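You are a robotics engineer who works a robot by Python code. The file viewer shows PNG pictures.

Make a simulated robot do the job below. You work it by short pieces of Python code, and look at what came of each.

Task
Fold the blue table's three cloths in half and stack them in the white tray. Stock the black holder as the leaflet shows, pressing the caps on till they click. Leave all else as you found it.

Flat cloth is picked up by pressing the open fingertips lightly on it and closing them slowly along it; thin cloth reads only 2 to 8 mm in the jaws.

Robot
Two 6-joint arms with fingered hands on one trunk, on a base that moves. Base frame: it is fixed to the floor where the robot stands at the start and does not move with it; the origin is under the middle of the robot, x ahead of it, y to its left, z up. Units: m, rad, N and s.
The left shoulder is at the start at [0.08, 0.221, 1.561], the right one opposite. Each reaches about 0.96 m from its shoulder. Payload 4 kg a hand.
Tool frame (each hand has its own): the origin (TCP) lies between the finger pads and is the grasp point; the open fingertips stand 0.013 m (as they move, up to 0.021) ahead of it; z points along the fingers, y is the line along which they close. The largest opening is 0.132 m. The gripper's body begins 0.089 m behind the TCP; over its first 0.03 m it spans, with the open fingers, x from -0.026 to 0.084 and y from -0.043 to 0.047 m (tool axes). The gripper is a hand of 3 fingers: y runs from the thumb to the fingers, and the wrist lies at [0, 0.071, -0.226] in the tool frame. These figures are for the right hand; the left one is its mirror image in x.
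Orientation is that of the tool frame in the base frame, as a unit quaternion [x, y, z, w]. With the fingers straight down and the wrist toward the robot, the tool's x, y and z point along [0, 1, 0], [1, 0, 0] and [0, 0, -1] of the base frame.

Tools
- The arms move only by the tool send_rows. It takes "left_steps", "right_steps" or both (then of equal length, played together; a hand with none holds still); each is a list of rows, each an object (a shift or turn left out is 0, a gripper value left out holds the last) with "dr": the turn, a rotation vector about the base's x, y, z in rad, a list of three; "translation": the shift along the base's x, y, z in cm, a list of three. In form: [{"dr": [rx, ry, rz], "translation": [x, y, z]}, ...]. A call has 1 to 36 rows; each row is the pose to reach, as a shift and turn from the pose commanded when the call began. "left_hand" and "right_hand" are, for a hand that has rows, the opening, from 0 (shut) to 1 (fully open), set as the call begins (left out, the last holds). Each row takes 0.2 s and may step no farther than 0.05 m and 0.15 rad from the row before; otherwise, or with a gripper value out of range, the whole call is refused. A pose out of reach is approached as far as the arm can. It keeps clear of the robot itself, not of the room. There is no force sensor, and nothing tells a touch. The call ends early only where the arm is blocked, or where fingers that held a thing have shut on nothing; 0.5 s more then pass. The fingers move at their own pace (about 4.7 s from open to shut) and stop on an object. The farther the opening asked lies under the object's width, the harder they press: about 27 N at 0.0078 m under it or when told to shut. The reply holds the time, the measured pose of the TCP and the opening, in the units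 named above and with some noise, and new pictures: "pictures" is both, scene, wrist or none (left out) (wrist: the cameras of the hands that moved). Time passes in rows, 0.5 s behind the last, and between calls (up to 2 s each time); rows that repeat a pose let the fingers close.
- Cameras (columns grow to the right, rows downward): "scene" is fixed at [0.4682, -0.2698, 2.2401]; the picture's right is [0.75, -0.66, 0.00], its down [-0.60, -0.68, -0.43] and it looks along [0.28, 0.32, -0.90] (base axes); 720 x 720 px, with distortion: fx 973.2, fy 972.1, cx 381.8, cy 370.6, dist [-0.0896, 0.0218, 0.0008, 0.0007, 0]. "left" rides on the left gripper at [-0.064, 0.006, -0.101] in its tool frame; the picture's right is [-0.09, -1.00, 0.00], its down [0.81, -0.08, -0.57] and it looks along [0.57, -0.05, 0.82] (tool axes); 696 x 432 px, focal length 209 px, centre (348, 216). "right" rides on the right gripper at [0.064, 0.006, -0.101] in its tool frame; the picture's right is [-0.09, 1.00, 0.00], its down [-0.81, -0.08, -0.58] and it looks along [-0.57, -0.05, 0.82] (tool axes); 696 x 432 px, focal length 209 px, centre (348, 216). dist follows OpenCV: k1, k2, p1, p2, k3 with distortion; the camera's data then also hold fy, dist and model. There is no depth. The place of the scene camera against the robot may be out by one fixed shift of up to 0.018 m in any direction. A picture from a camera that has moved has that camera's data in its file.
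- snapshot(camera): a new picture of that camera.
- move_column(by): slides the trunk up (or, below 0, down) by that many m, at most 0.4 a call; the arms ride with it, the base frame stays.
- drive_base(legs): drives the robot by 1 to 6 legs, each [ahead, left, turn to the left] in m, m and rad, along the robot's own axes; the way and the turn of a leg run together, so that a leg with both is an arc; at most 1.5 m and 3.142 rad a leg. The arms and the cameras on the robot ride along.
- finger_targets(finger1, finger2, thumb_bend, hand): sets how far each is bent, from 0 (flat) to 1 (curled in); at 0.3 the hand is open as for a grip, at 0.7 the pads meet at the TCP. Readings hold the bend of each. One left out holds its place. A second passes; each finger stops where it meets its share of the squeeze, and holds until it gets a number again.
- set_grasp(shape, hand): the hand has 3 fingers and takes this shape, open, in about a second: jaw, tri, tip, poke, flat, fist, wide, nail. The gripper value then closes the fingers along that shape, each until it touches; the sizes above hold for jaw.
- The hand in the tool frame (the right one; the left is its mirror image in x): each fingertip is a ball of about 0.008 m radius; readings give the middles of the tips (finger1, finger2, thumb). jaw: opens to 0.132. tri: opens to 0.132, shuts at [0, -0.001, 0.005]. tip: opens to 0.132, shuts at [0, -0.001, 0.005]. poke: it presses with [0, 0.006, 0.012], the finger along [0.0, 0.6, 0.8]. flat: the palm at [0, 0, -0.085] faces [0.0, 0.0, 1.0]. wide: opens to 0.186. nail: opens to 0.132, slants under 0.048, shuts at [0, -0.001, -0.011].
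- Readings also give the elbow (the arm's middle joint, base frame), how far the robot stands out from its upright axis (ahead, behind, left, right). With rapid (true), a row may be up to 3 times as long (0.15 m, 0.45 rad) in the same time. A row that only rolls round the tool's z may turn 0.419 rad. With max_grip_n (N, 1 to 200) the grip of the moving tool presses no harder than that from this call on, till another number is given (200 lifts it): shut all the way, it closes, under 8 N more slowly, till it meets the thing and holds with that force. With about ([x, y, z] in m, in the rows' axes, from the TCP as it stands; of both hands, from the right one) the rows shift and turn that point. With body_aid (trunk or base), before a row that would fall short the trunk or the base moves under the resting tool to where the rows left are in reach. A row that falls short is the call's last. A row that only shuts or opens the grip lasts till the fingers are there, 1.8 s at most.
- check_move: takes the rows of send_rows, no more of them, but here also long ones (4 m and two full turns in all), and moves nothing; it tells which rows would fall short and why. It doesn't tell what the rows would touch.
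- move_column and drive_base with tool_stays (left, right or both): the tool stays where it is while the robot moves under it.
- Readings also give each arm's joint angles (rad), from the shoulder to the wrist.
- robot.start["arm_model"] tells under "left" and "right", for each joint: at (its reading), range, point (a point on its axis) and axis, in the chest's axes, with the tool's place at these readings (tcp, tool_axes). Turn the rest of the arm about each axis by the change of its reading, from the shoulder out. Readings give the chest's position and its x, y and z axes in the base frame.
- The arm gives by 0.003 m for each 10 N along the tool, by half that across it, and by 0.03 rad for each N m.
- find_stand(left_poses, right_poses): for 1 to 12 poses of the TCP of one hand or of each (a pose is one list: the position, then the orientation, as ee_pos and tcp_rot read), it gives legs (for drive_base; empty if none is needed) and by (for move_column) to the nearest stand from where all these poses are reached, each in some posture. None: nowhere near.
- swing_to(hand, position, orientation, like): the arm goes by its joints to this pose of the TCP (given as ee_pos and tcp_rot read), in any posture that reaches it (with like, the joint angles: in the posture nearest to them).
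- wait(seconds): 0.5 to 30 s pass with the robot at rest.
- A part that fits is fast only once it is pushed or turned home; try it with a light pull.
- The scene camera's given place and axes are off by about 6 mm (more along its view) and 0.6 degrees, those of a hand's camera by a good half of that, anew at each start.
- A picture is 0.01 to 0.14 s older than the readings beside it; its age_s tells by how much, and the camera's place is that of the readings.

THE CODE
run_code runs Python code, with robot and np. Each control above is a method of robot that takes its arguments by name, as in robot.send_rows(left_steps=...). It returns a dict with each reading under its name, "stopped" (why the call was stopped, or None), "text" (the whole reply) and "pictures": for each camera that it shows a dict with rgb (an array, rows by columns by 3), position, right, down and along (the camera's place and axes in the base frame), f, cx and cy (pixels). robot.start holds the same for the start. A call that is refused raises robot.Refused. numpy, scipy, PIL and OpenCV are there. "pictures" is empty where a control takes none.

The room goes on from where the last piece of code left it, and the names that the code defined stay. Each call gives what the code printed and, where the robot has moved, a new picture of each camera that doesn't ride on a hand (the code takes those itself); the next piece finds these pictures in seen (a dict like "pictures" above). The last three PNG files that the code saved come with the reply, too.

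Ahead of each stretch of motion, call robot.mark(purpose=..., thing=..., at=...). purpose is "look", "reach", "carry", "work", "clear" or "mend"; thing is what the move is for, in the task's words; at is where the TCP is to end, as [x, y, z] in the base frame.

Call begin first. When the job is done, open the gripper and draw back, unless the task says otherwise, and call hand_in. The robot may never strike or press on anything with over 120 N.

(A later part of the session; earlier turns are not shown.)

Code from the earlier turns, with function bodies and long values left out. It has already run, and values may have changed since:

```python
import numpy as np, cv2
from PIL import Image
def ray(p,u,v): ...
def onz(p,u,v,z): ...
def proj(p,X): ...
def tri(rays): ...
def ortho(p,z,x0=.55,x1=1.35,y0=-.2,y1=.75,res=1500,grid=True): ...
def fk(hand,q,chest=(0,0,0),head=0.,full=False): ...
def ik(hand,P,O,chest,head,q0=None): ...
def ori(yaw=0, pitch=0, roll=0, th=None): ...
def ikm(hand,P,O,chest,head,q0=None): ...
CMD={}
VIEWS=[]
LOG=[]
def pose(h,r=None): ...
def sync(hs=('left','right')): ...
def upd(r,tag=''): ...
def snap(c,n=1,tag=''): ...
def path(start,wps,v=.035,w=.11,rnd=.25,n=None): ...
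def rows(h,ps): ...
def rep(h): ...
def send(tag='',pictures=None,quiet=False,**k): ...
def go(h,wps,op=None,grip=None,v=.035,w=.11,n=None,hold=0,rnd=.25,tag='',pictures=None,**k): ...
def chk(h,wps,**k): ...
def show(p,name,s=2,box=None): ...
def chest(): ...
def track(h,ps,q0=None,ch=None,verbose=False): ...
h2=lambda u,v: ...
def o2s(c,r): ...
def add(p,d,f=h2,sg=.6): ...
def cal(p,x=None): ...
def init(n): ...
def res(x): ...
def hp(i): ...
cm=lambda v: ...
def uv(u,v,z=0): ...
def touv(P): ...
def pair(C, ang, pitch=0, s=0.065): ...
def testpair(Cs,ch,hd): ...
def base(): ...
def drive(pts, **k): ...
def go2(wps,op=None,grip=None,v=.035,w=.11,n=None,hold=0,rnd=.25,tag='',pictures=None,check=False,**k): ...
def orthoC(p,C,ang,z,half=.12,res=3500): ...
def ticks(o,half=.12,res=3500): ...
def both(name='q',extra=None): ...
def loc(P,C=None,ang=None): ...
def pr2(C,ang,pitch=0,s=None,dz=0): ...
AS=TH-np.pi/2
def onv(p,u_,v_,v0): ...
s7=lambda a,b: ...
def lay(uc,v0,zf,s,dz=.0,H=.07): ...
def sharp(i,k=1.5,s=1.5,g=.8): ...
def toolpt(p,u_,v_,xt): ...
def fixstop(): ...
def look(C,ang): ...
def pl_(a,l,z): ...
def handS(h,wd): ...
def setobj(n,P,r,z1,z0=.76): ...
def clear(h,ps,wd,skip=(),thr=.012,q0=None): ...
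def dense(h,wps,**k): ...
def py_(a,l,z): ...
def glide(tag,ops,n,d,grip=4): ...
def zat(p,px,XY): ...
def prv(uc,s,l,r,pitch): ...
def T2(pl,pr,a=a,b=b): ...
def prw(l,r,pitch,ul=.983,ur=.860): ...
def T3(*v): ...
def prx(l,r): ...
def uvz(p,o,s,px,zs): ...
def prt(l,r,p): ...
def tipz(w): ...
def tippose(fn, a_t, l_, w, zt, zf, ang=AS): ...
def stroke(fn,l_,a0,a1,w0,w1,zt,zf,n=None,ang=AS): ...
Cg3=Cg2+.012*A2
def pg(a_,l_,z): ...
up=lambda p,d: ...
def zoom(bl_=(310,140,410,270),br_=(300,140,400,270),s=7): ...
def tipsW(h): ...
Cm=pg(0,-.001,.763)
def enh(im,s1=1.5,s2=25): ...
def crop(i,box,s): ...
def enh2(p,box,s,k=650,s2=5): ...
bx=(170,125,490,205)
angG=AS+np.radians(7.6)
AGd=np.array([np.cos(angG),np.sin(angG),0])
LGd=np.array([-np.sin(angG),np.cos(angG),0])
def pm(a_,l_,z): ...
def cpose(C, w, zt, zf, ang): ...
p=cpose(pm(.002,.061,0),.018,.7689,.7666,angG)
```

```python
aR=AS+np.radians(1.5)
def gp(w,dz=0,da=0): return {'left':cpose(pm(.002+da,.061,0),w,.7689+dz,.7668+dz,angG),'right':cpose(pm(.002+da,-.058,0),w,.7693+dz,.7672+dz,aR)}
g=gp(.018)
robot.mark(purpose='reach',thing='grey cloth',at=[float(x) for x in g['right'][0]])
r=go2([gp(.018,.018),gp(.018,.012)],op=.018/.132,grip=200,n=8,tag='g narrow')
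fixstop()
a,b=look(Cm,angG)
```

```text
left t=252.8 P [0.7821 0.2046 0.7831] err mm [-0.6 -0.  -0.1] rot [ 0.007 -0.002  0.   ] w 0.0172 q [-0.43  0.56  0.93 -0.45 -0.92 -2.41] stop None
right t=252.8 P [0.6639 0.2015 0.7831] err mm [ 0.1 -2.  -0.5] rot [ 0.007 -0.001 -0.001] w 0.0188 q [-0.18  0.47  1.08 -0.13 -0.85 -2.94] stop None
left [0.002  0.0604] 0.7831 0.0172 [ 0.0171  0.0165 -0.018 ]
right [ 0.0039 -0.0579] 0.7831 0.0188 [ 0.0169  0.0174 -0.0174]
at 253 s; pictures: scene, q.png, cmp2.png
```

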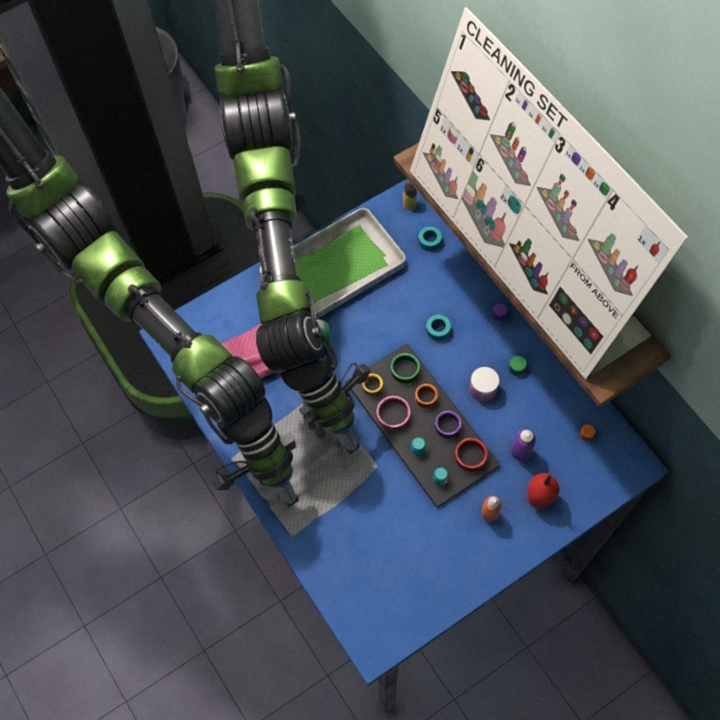

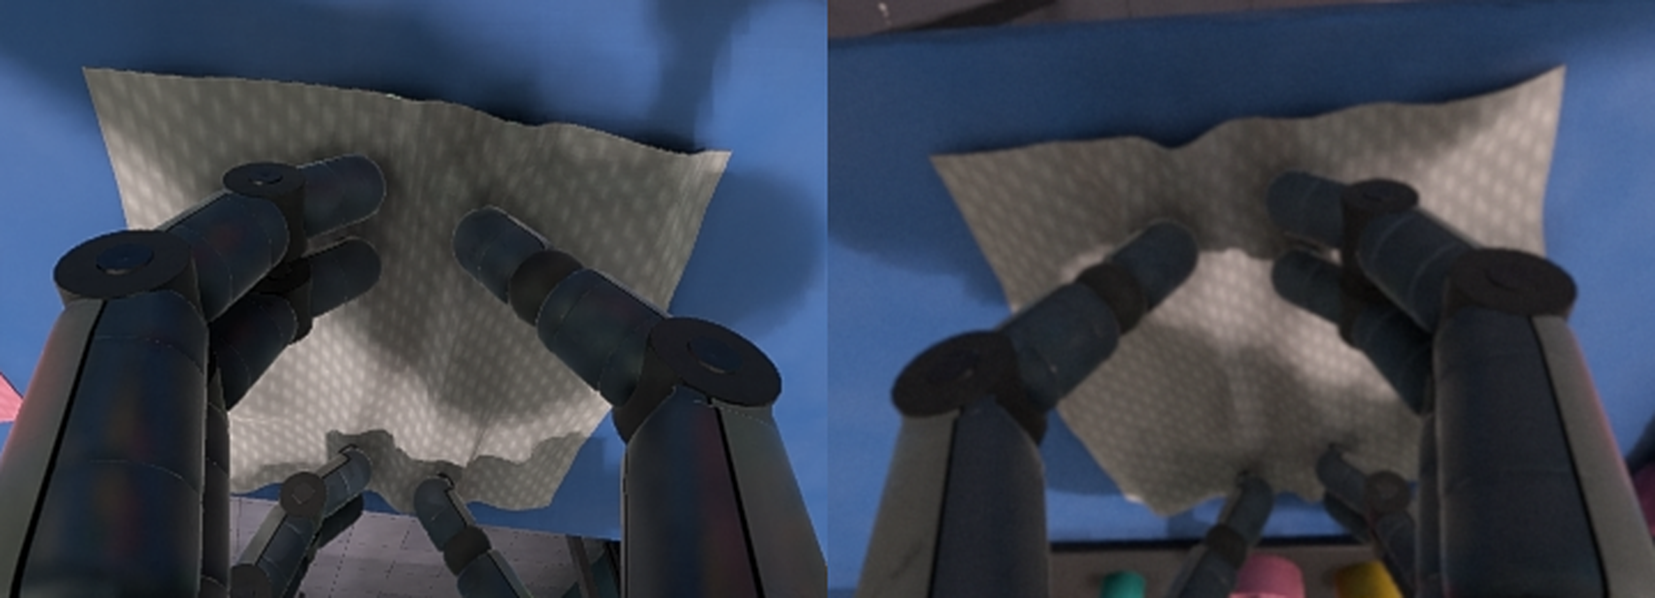

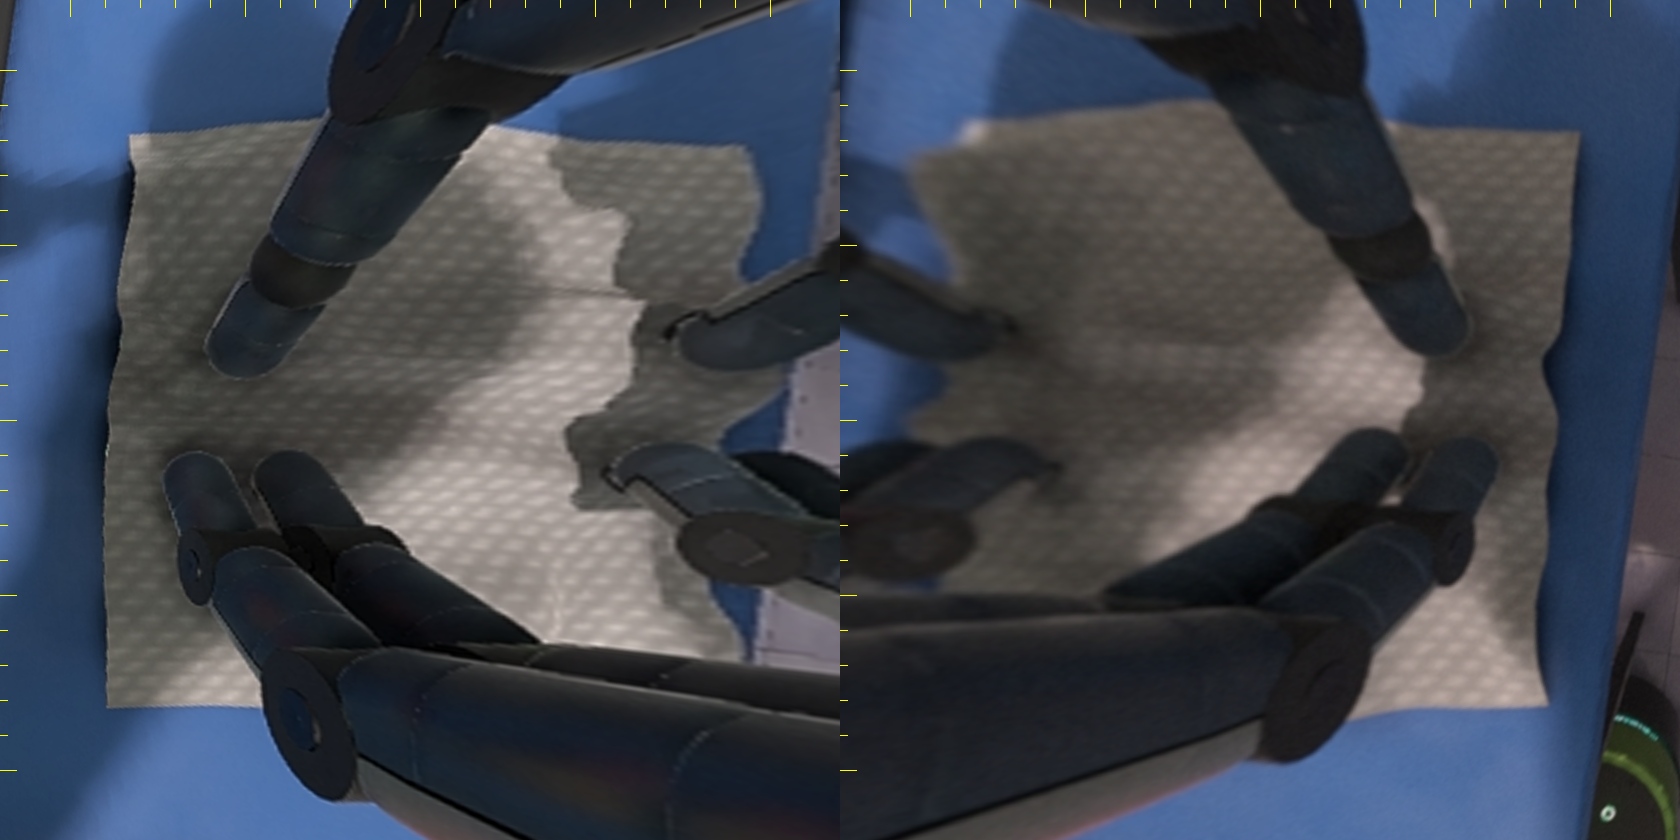

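```python
def gp(w,dz=0,da=0): return {'left':cpose(pm(.002+da,.061,0),w,.7689+dz,.7668+dz,angG),'right':cpose(pm(-.0005+da,-.058,0),w,.7693+dz,.7672+dz,aR)}
r=go2([gp(.018,.006),gp(.018,0)],n=3,tag='g touch')
fixstop()
a,b=look(Cm,angG)
for h in('left','right'):
    for T in tipsW(h): print('   ',loc(T,Cm,angG),T[2].round(4))
```

```text
left t=253.9 P [0.7821 0.2044 0.7744] err mm [-0.6 -0.2  3.2] rot [ 0.003 -0.004  0.   ] w 0.0184 q [-0.42  0.57  0.88 -0.47 -0.88 -2.39] stop None
right t=253.9 P [0.6637 0.2039 0.7746] err mm [-0.  -2.1  3. ] rot [ 0.005 -0.001 -0.001] w 0.0192 q [-0.18  0.47  1.05 -0.14 -0.82 -2.93] stop None
left [0.0022 0.0604] 0.7744 0.0184 [ 0.0171  0.0165 -0.018 ]
right [ 0.0015 -0.058 ] 0.7746 0.0192 [ 0.0168  0.0174 -0.0174]
    [-0.0149  0.0727] 0.7688
    [-0.0143  0.0481] 0.7695
    [0.0202 0.0604] 0.7714
    [-0.0164 -0.0679] 0.7699
    [-0.0144 -0.0443] 0.7694
    [ 0.019  -0.0592] 0.7706
at 254 s; pictures: scene, q.png, cmp2.png
```

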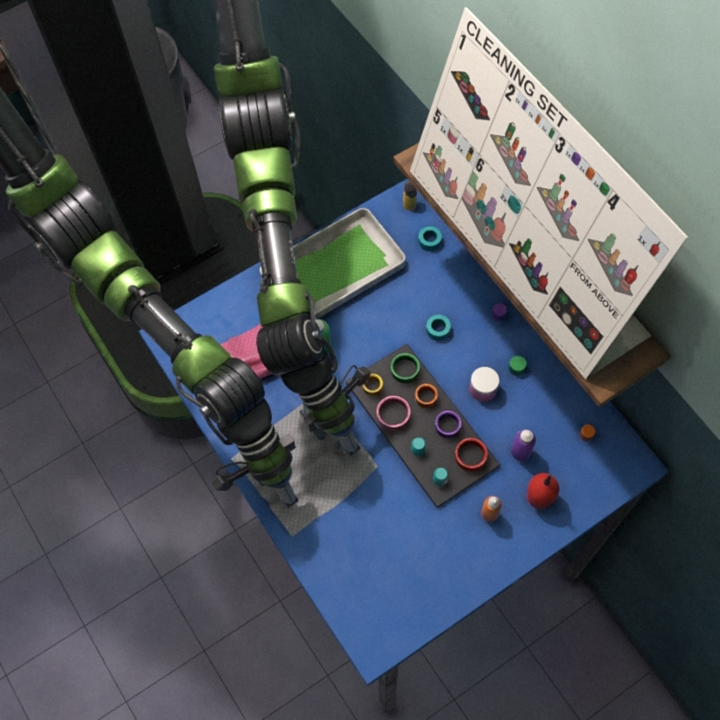

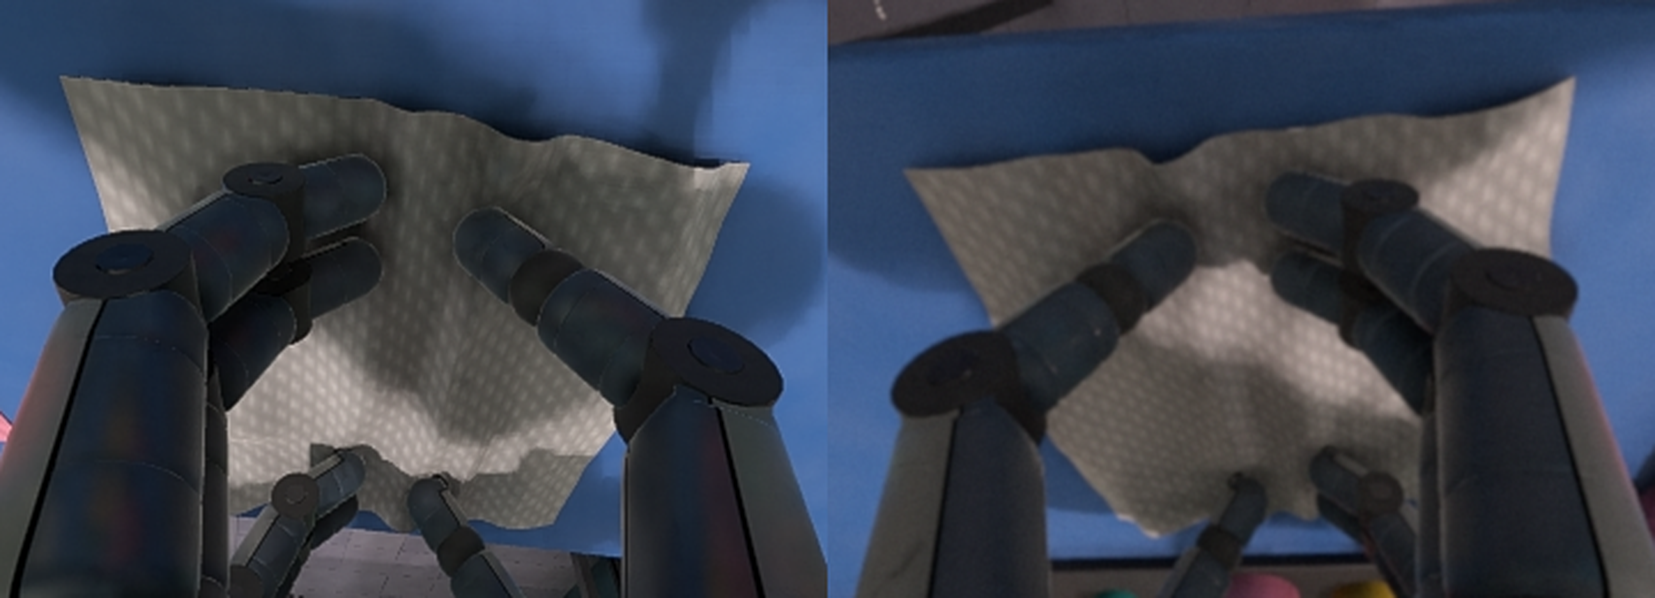

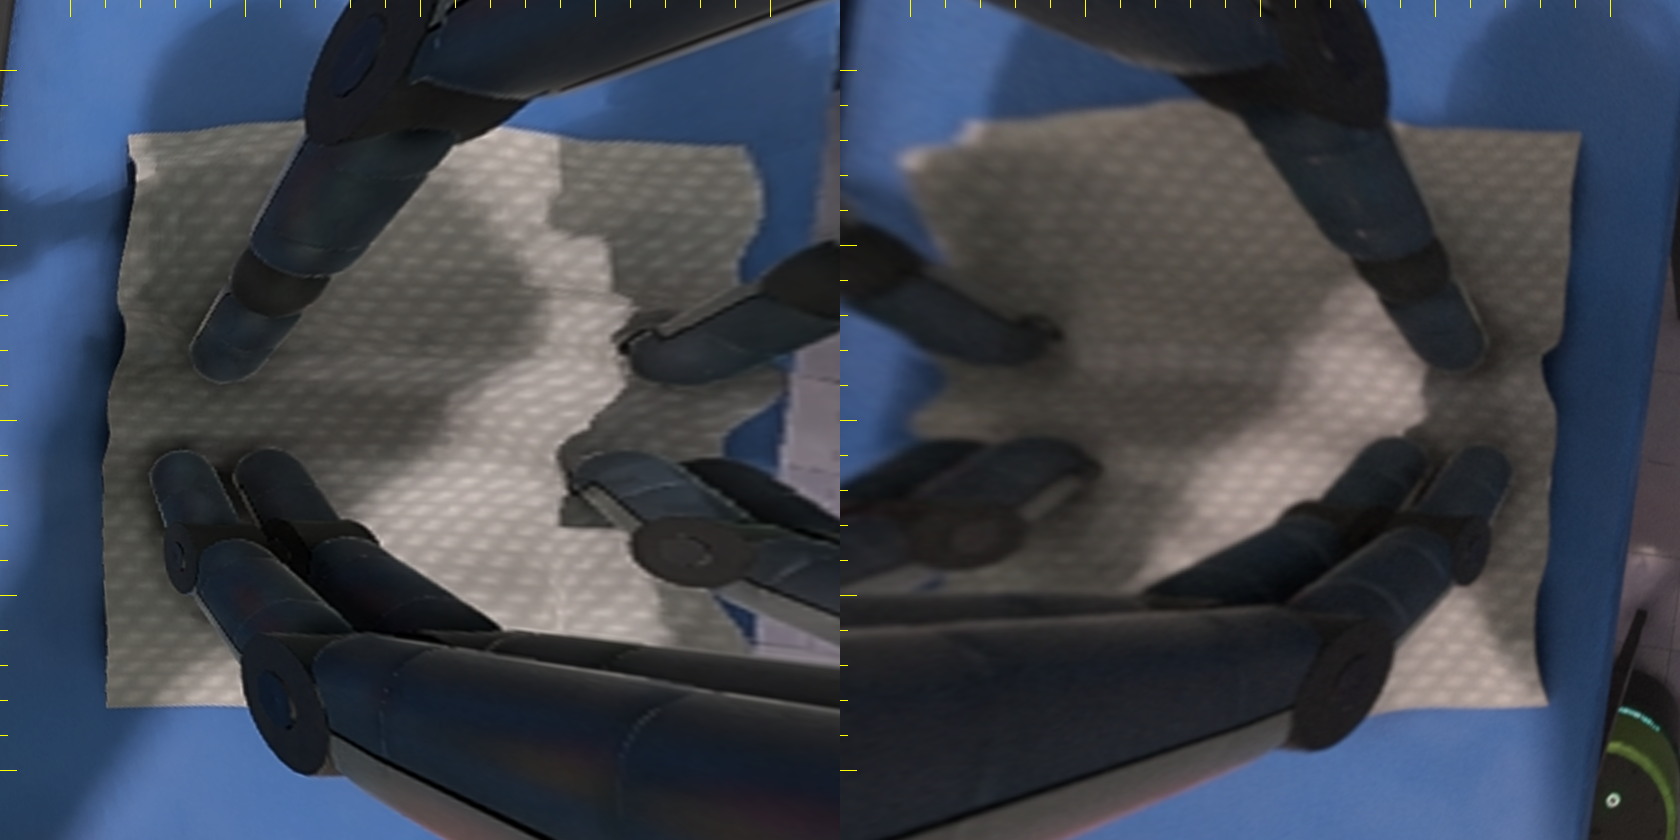

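```python
robot.mark(purpose='reach',thing='grey cloth',at=[float(x) for x in CMD['right'][0]])
r=go2([gp(.018,.0003)],n=6,op=0,grip=7.5,tag='g close')
fixstop()
a,b=look(Cm,angG)
for h in('left','right'):
    for T in tipsW(h): print('   ',loc(T,Cm,angG),T[2].round(4))
```

```text
left t=256.7 P [0.7817 0.2044 0.7738] err mm [-1.  -0.2  2.3] rot [ 0.005 -0.002  0.   ] w 0.0028 q [-0.42  0.57  0.88 -0.47 -0.88 -2.39] stop None
right t=256.7 P [0.6641 0.2042 0.7732] err mm [ 0.4 -1.8  1.3] rot [ 0.005 -0.003  0.001] w 0.0032 q [-0.18  0.47  1.05 -0.13 -0.82 -2.93] stop None
left [0.0022 0.06  ] 0.7738 0.0028 [ 0.0087  0.0042 -0.0064]
right [ 0.0013 -0.0576] 0.7732 0.0032 [ 0.0094  0.0068 -0.0034]
    [-0.0065  0.0717] 0.771
    [-0.002   0.0487] 0.7697
    [0.0086 0.0605] 0.7719
    [-0.0094 -0.0692] 0.7693
    [-0.0041 -0.0443] 0.7682
    [ 0.0046 -0.0581] 0.7721
at 257 s; pictures: scene, q.png, cmp2.png
```

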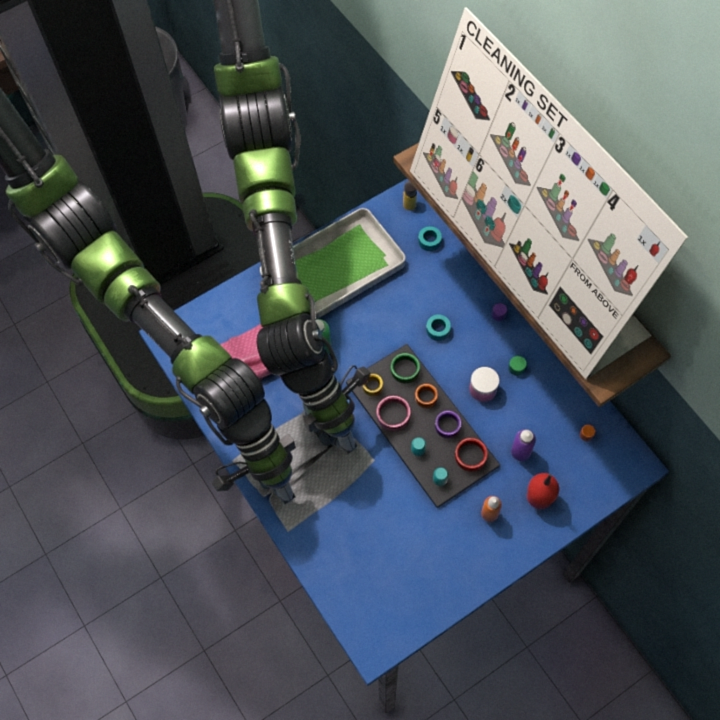

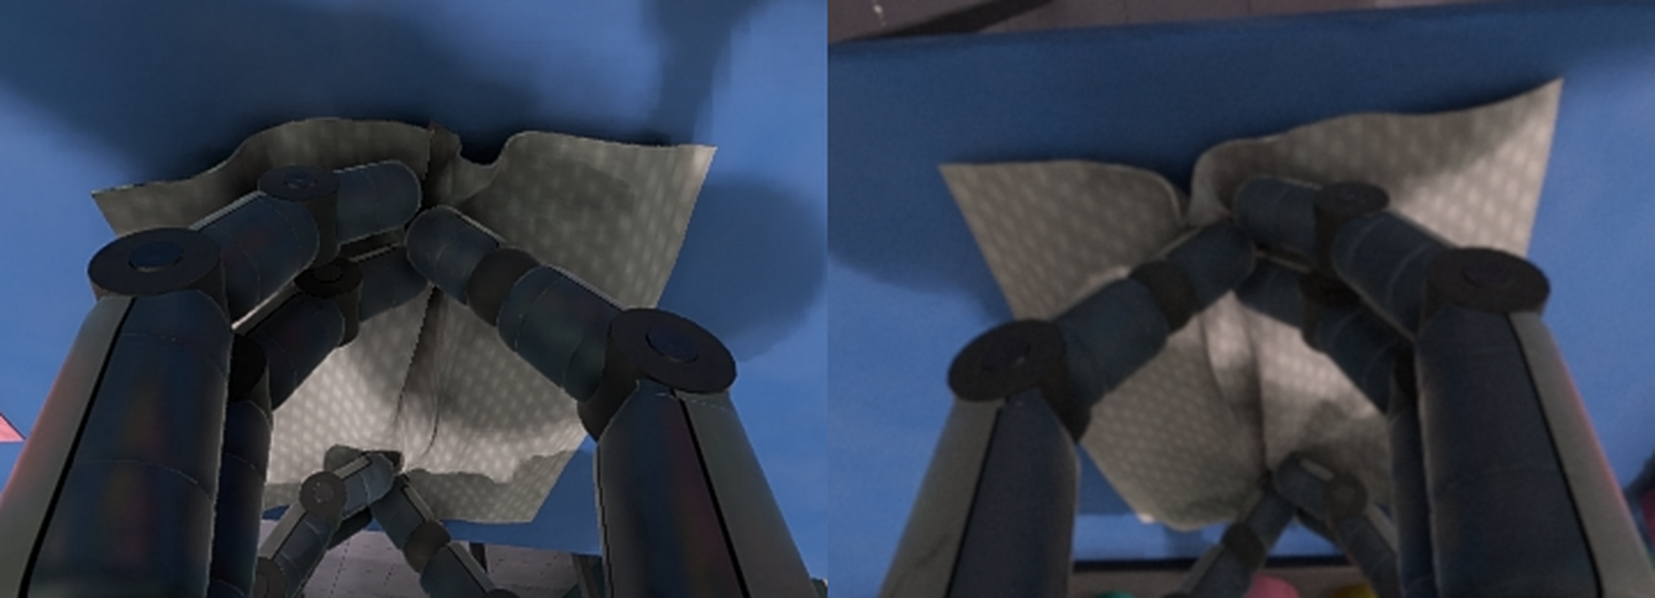

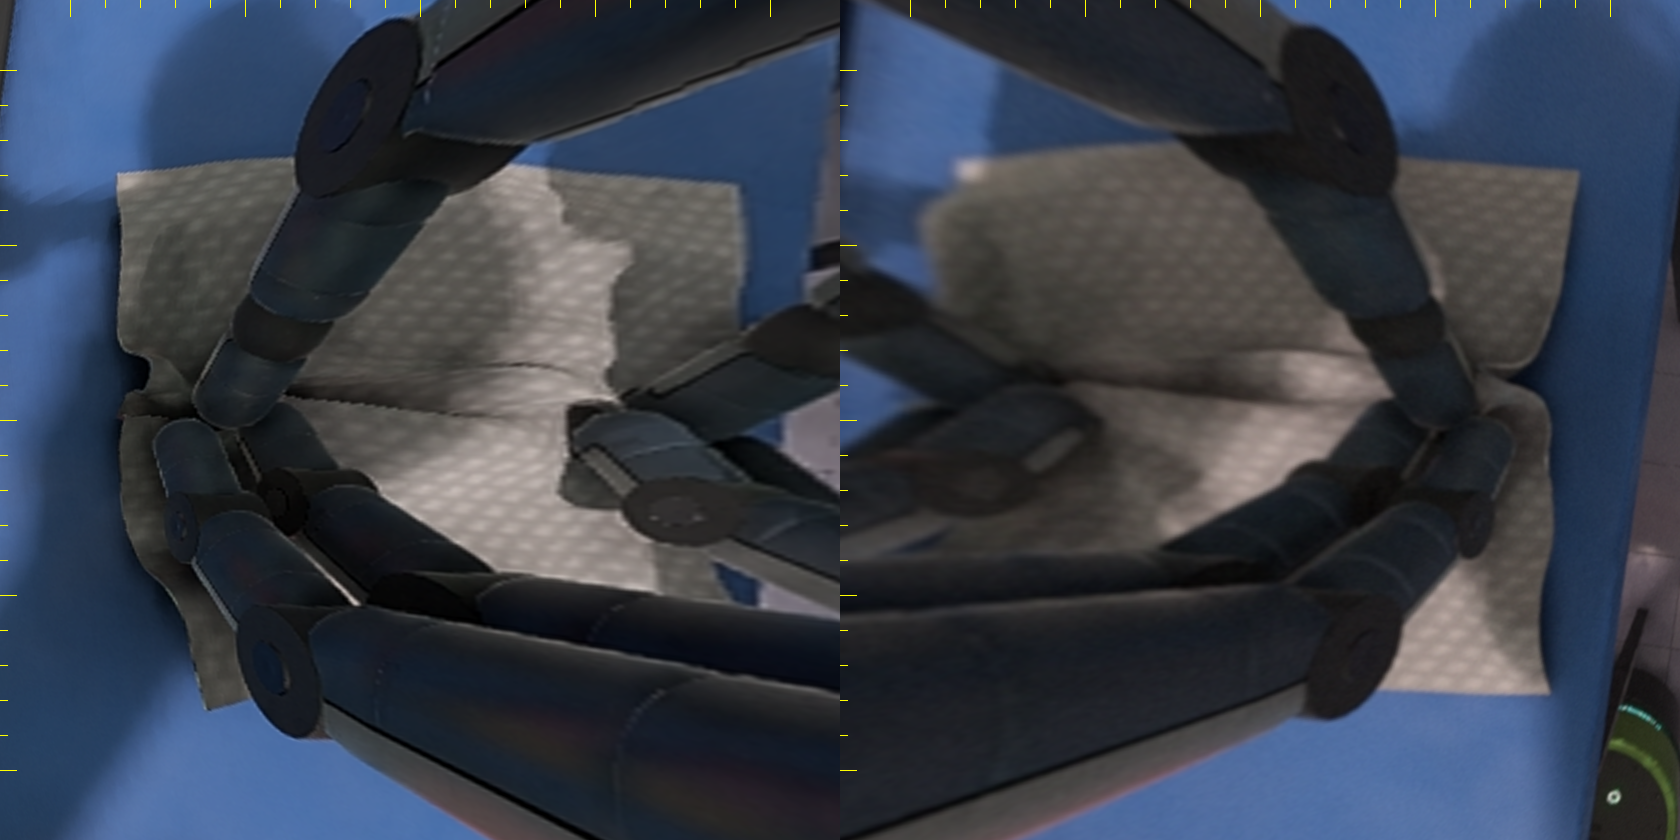

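```python
a,b=zoom((310,140,410,320),(300,140,400,320),7)
sc=snap('scene',4);show(sharp(sc['rgb']),'s',6,(230,400,390,545))
```

```text
at 257 s; pictures: z.png, s.png
```

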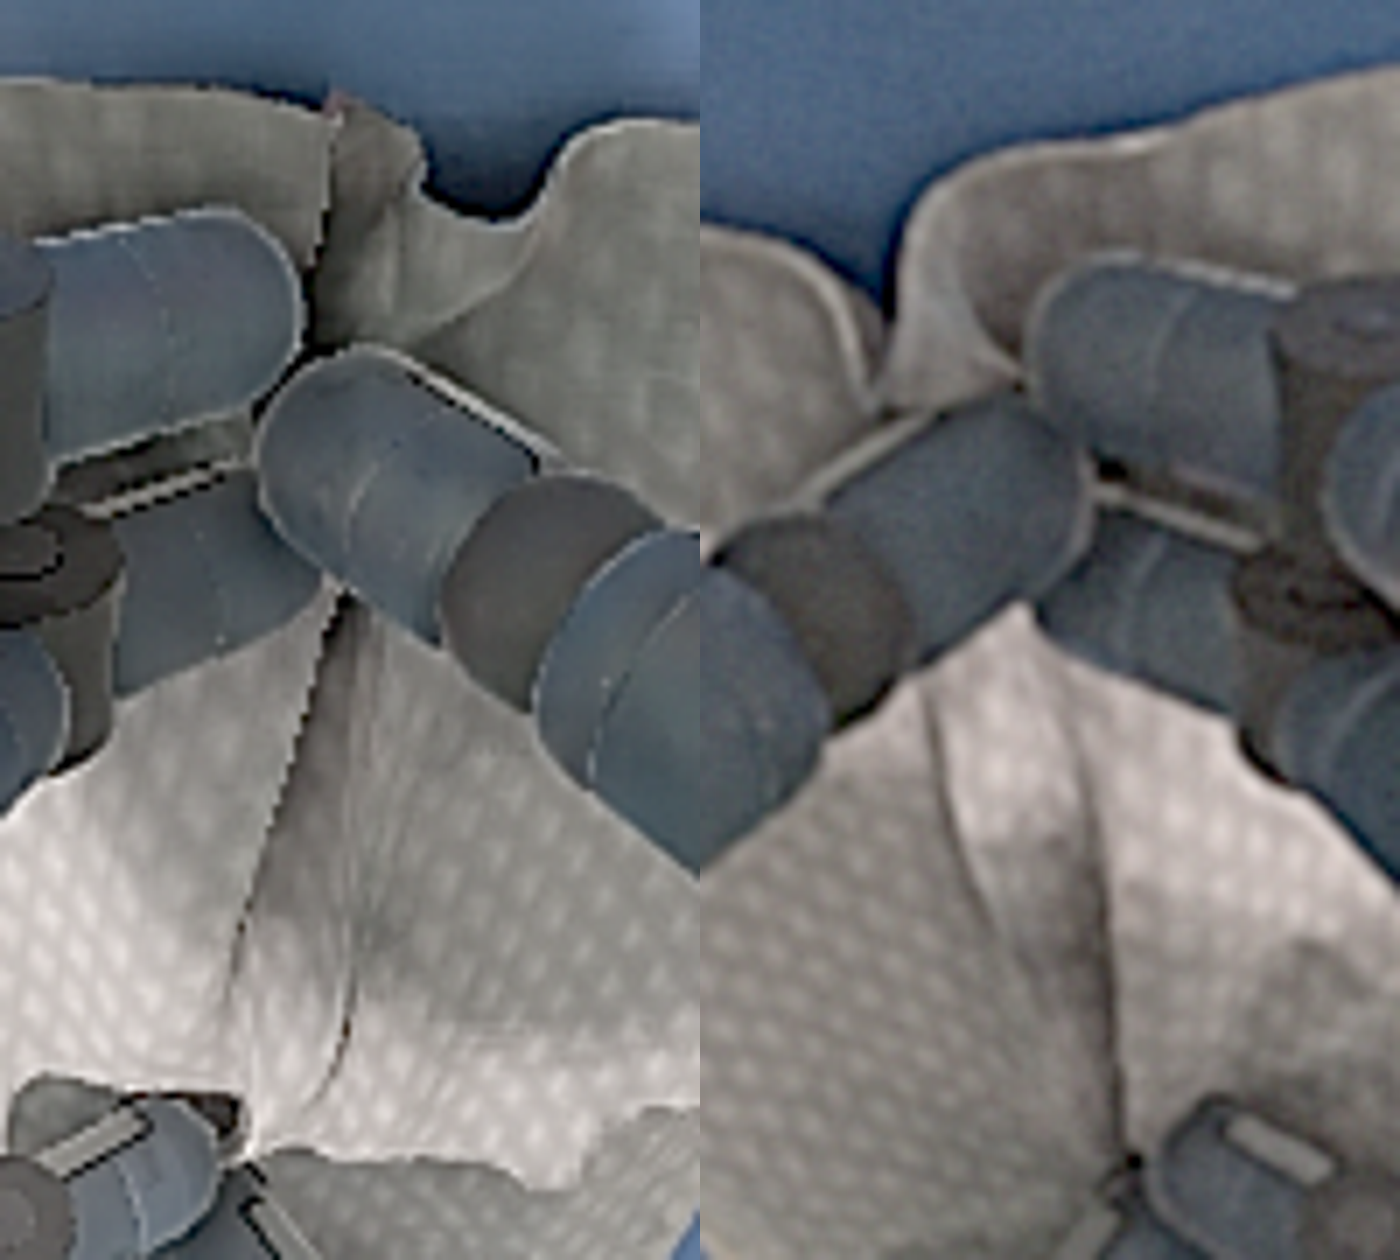

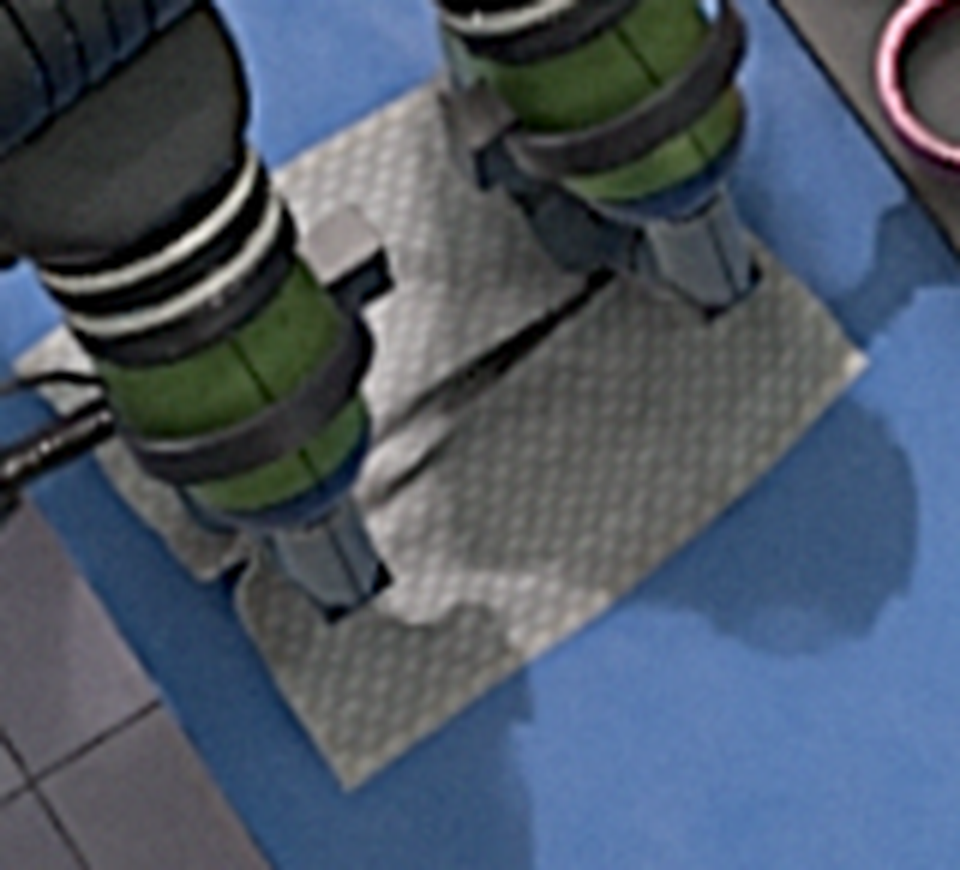

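```python
robot.mark(purpose='work',thing='grey cloth',at=[float(x) for x in CMD['right'][0]+np.array([0,0,.035])])
r=go2([{'left':up(CMD['left'],.035),'right':up(CMD['right'],.035)}],n=6,tag='g lift1')
print(r['stopped'])
fixstop()
a,b=look(Cm,angG)
sc=snap('scene',4);show(sharp(sc['rgb']),'s',6,(230,400,390,545))
```

```text
left t=258.4 P [0.7825 0.2044 0.8067] err mm [-0.2 -0.2  0.2] rot [ 0.005 -0.002  0.   ] w 0.0004 q [-0.42  0.55  1.02 -0.43 -0.99 -2.45] stop stopped in row 6 (right hand): the held thing left the tool; the commanded pose is now the measured one
right t=258.4 P [0.6637 0.2045 0.8063] err mm [-0.  -1.5 -0.6] rot [ 0.007 -0.001 -0.001] w 0.0 q [-0.18  0.45  1.18 -0.13 -0.93 -2.95] stop stopped in row 6 (right hand): the held thing left the tool; the commanded pose is now the measured one
  !! stopped in row 6 (right hand): the held thing left the tool; the commanded pose is now the measured one ["left joints allow a turn about the tool's z of: [0.349, -0.349]", "right joints allow a turn about the tool's z of: [0.349, 0.0]"]
stopped in row 6 (right hand): the held thing left the tool; the commanded pose is now the measured one
left [0.0022 0.0608] 0.8067 0.0004 [ 0.0092  0.0025 -0.0061]
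right [ 0.0009 -0.058 ] 0.8063 0.0 [ 0.0073  0.006  -0.005 ]
at 258 s; pictures: scene, q.png, cmp2.png, s.png
```

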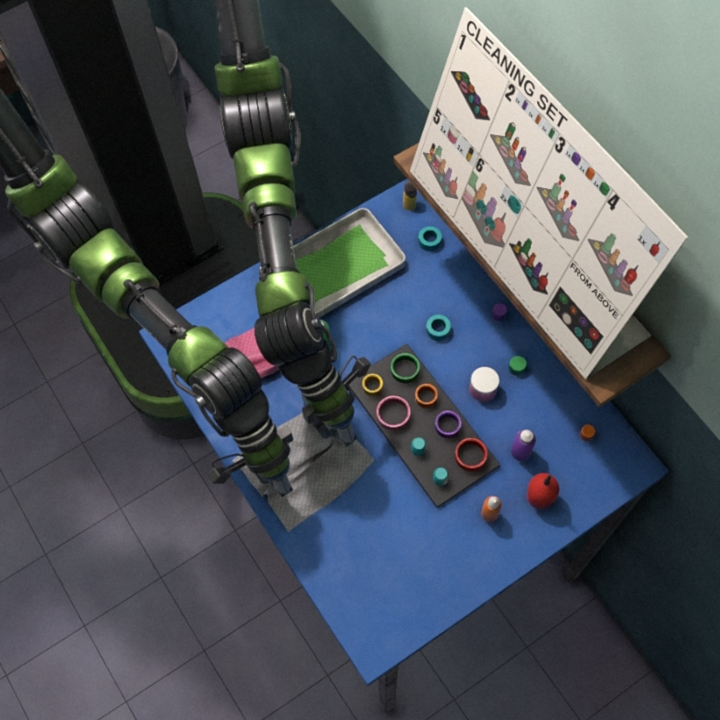

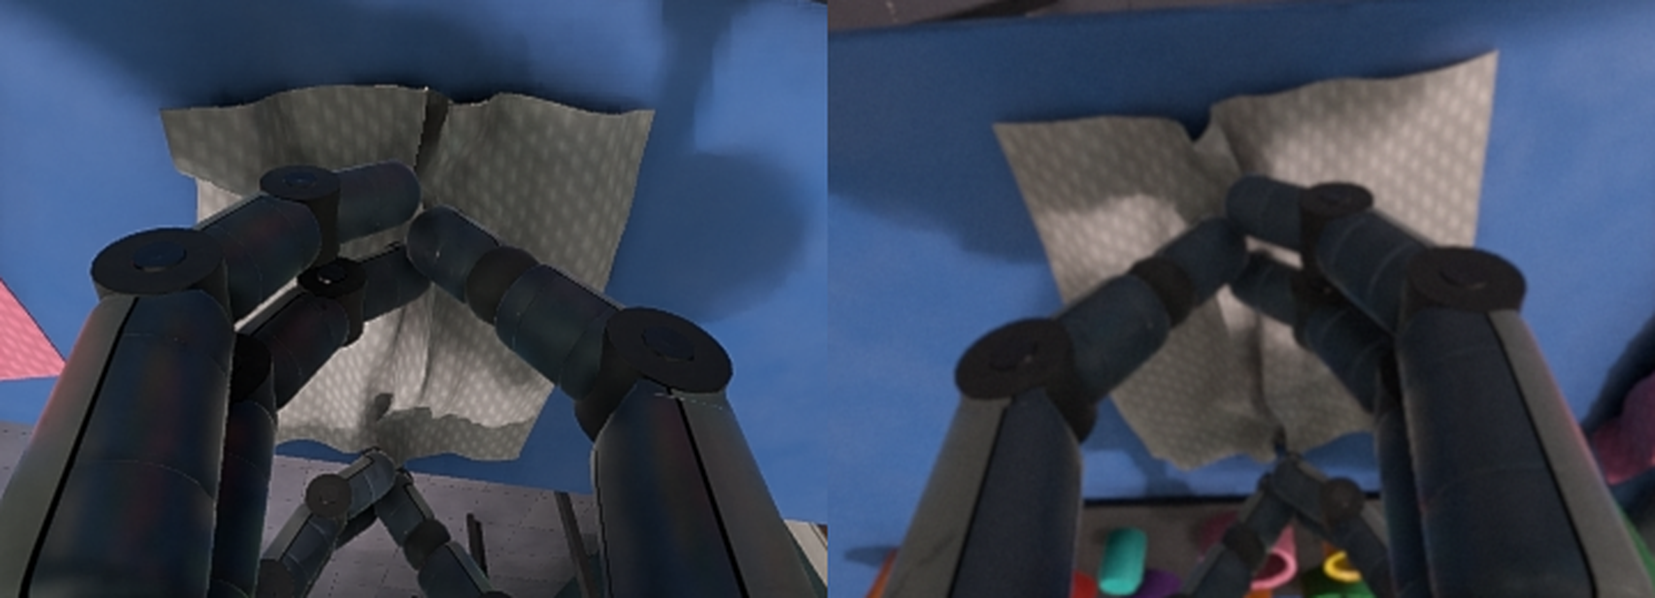

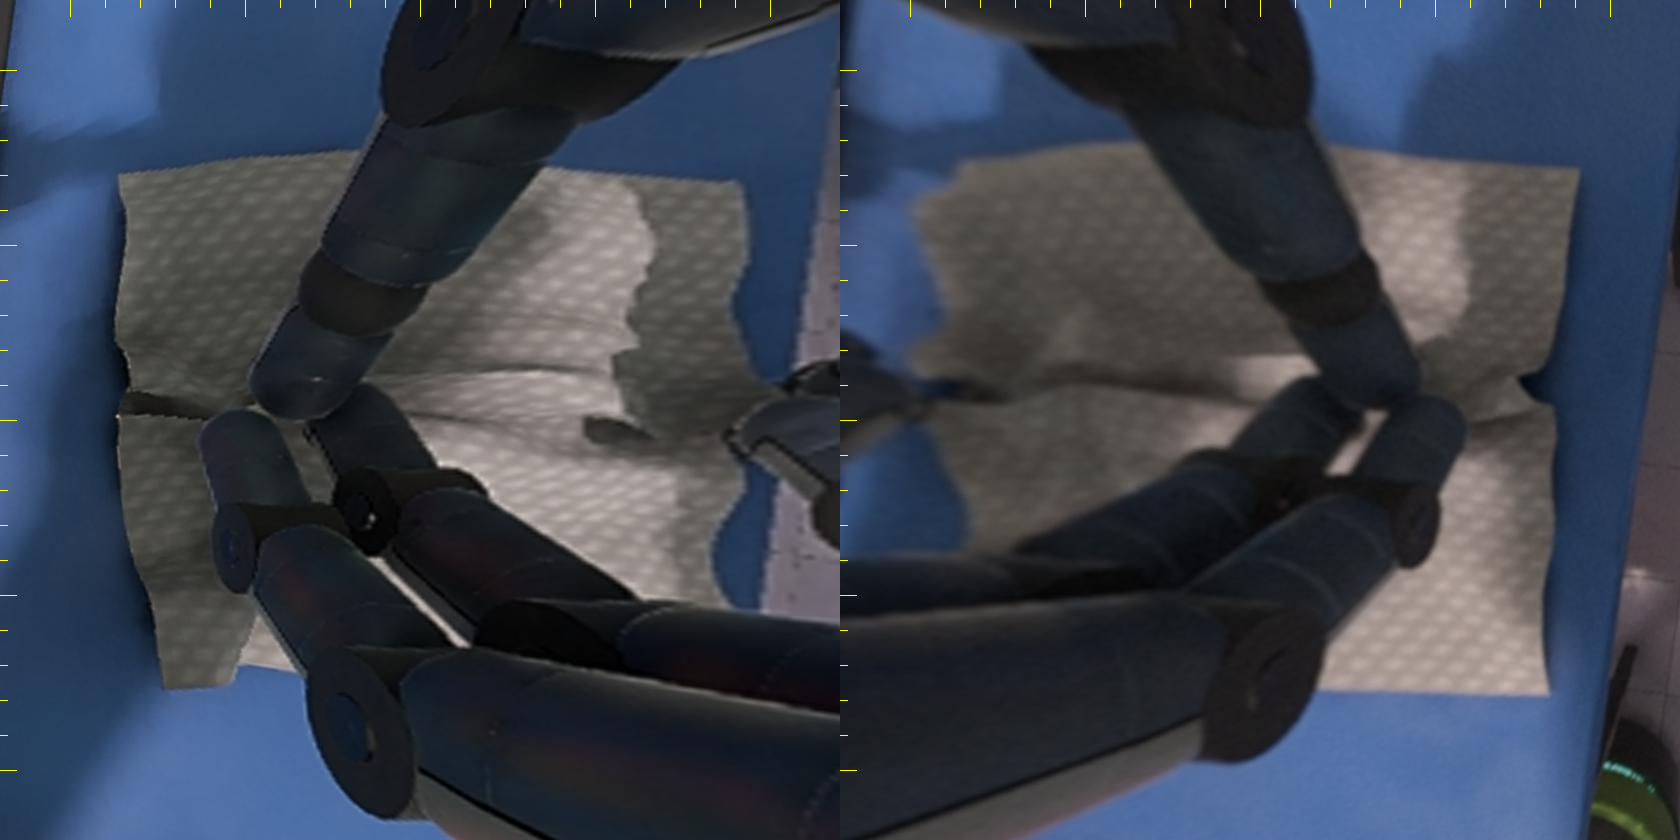

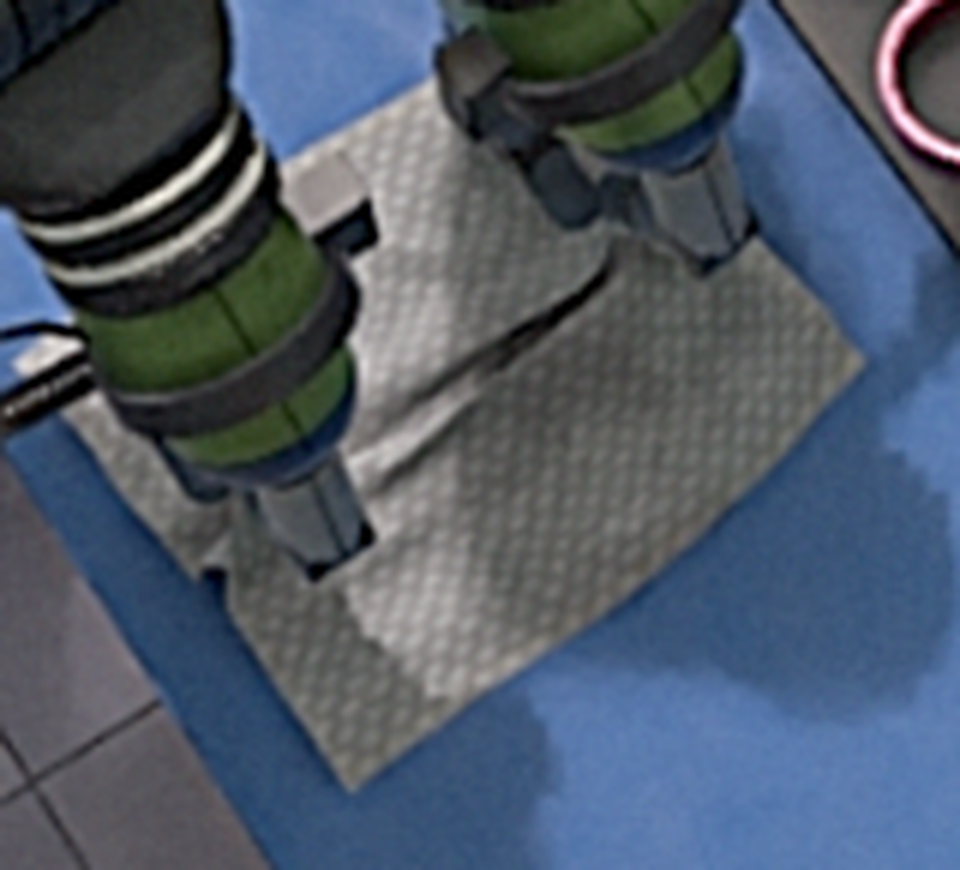

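```python
def oo(i,C=Cg3,ang=AS,res=2400): return orthoC(cal(VIEWS[i]),C,ang,.763,half=.13,res=res)
Image.fromarray(np.vstack([np.hstack([oo(i) for i in r_]) for r_ in((194,196,198),(195,197,199))])).save('w.png')
```

```text
at 258 s; pictures: w.png
```

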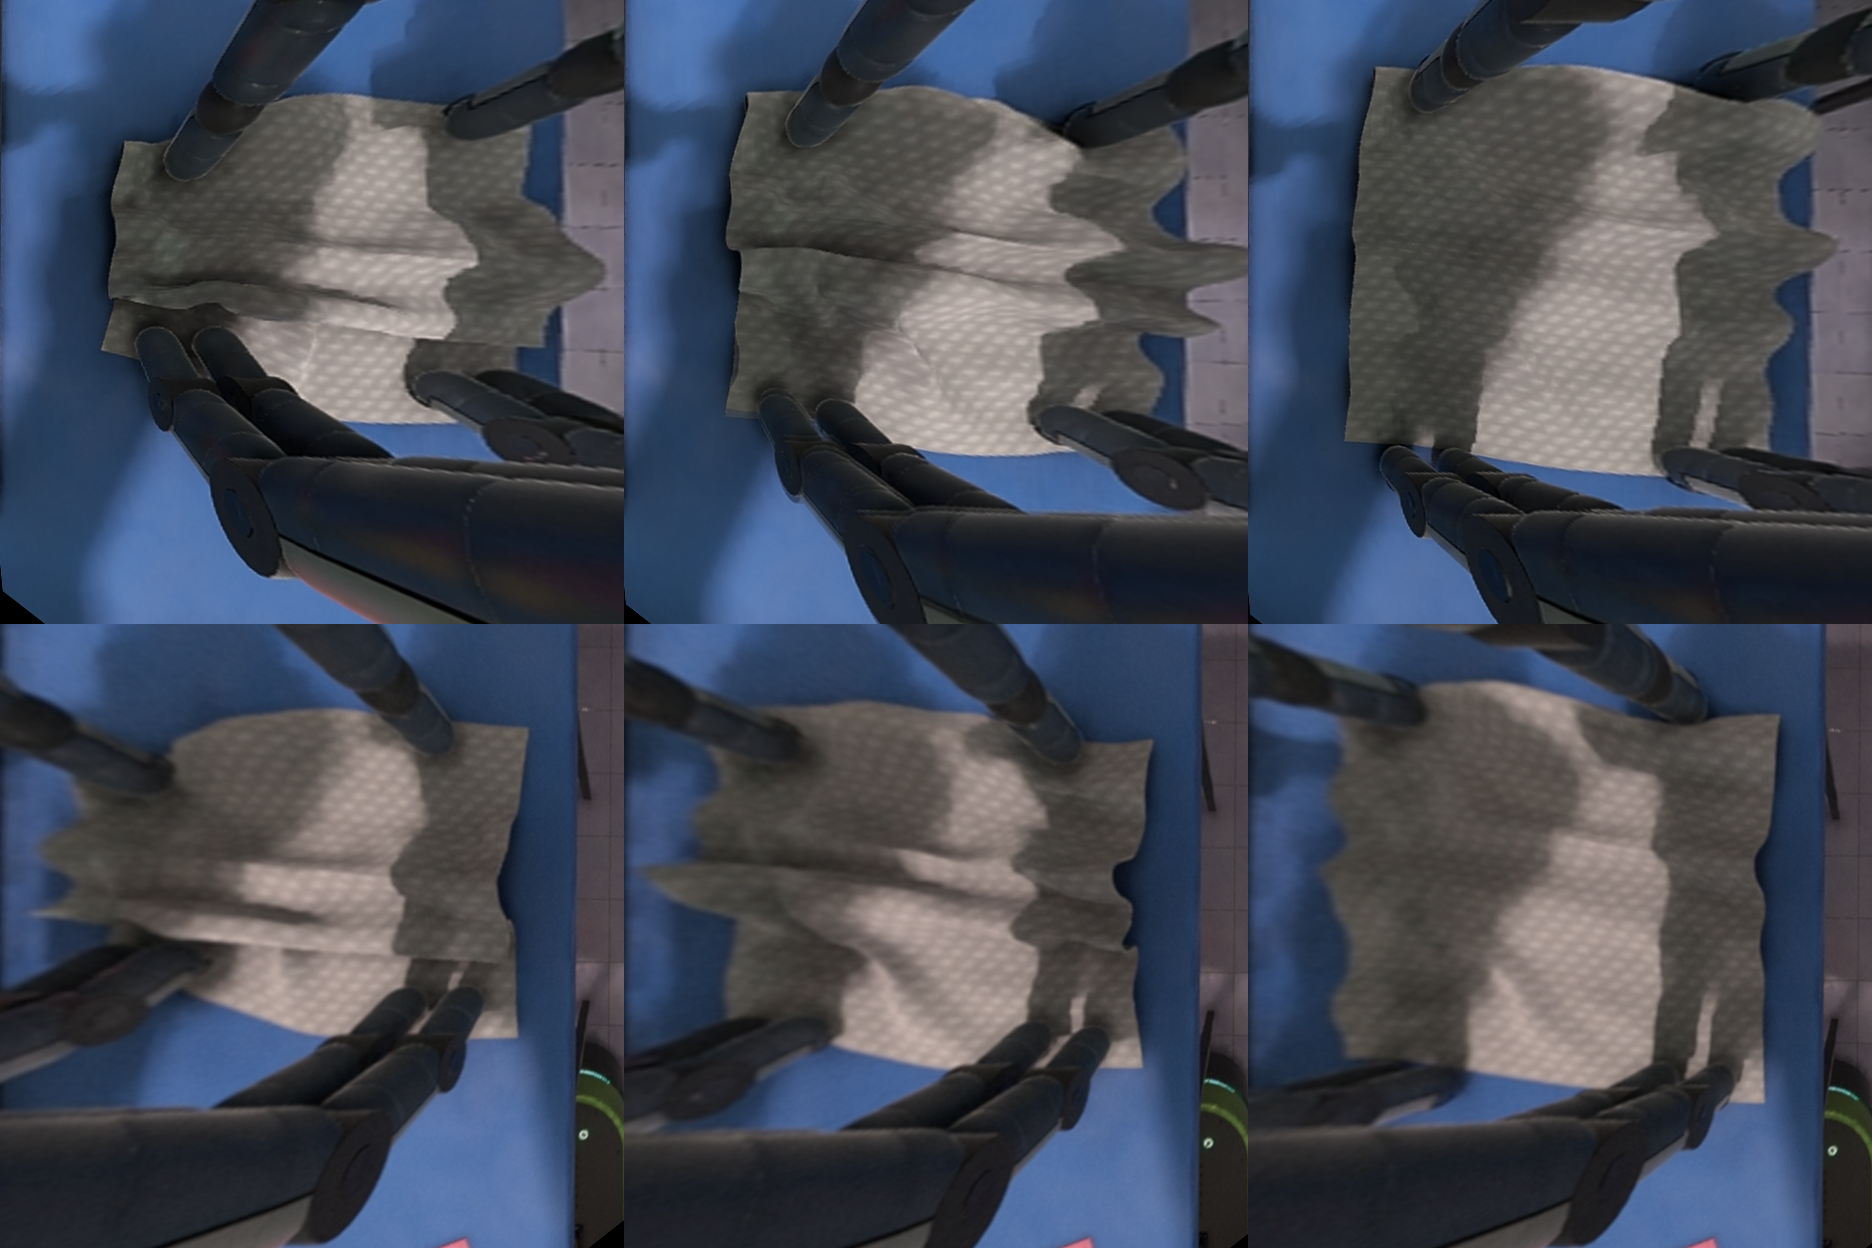

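```python
robot.mark(purpose='mend',thing='grey cloth',at=[float(x) for x in gp(.04,.022)['right'][0]])
r=go2([gp(.04,.024)],n=8,op=.042/.132,grip=200,tag='g reopen')
fixstop()
a,b=look(Cm,angG)
a,b=zoom((290,125,430,320),(280,125,420,320),6)
```

```text
left t=261.4 P [0.7825 0.204  0.7965] err mm [-0.2 -0.7  0.3] rot [ 0.01  -0.002  0.   ] w 0.0408 q [-0.42  0.55  0.98 -0.44 -0.96 -2.44] stop None
right t=261.4 P [0.664  0.2064 0.7965] err mm [ 0.3  0.4 -0.1] rot [-0.002 -0.001 -0.001] w 0.042 q [-0.18  0.44  1.16 -0.13 -0.89 -2.94] stop None
left [0.0026 0.0608] 0.7965 0.0408 [ 0.0291  0.0289 -0.0298]
right [-0.0009 -0.0577] 0.7965 0.042 [ 0.0292  0.0289 -0.0306]
at 261 s; pictures: scene, q.png, cmp2.png, z.png
```

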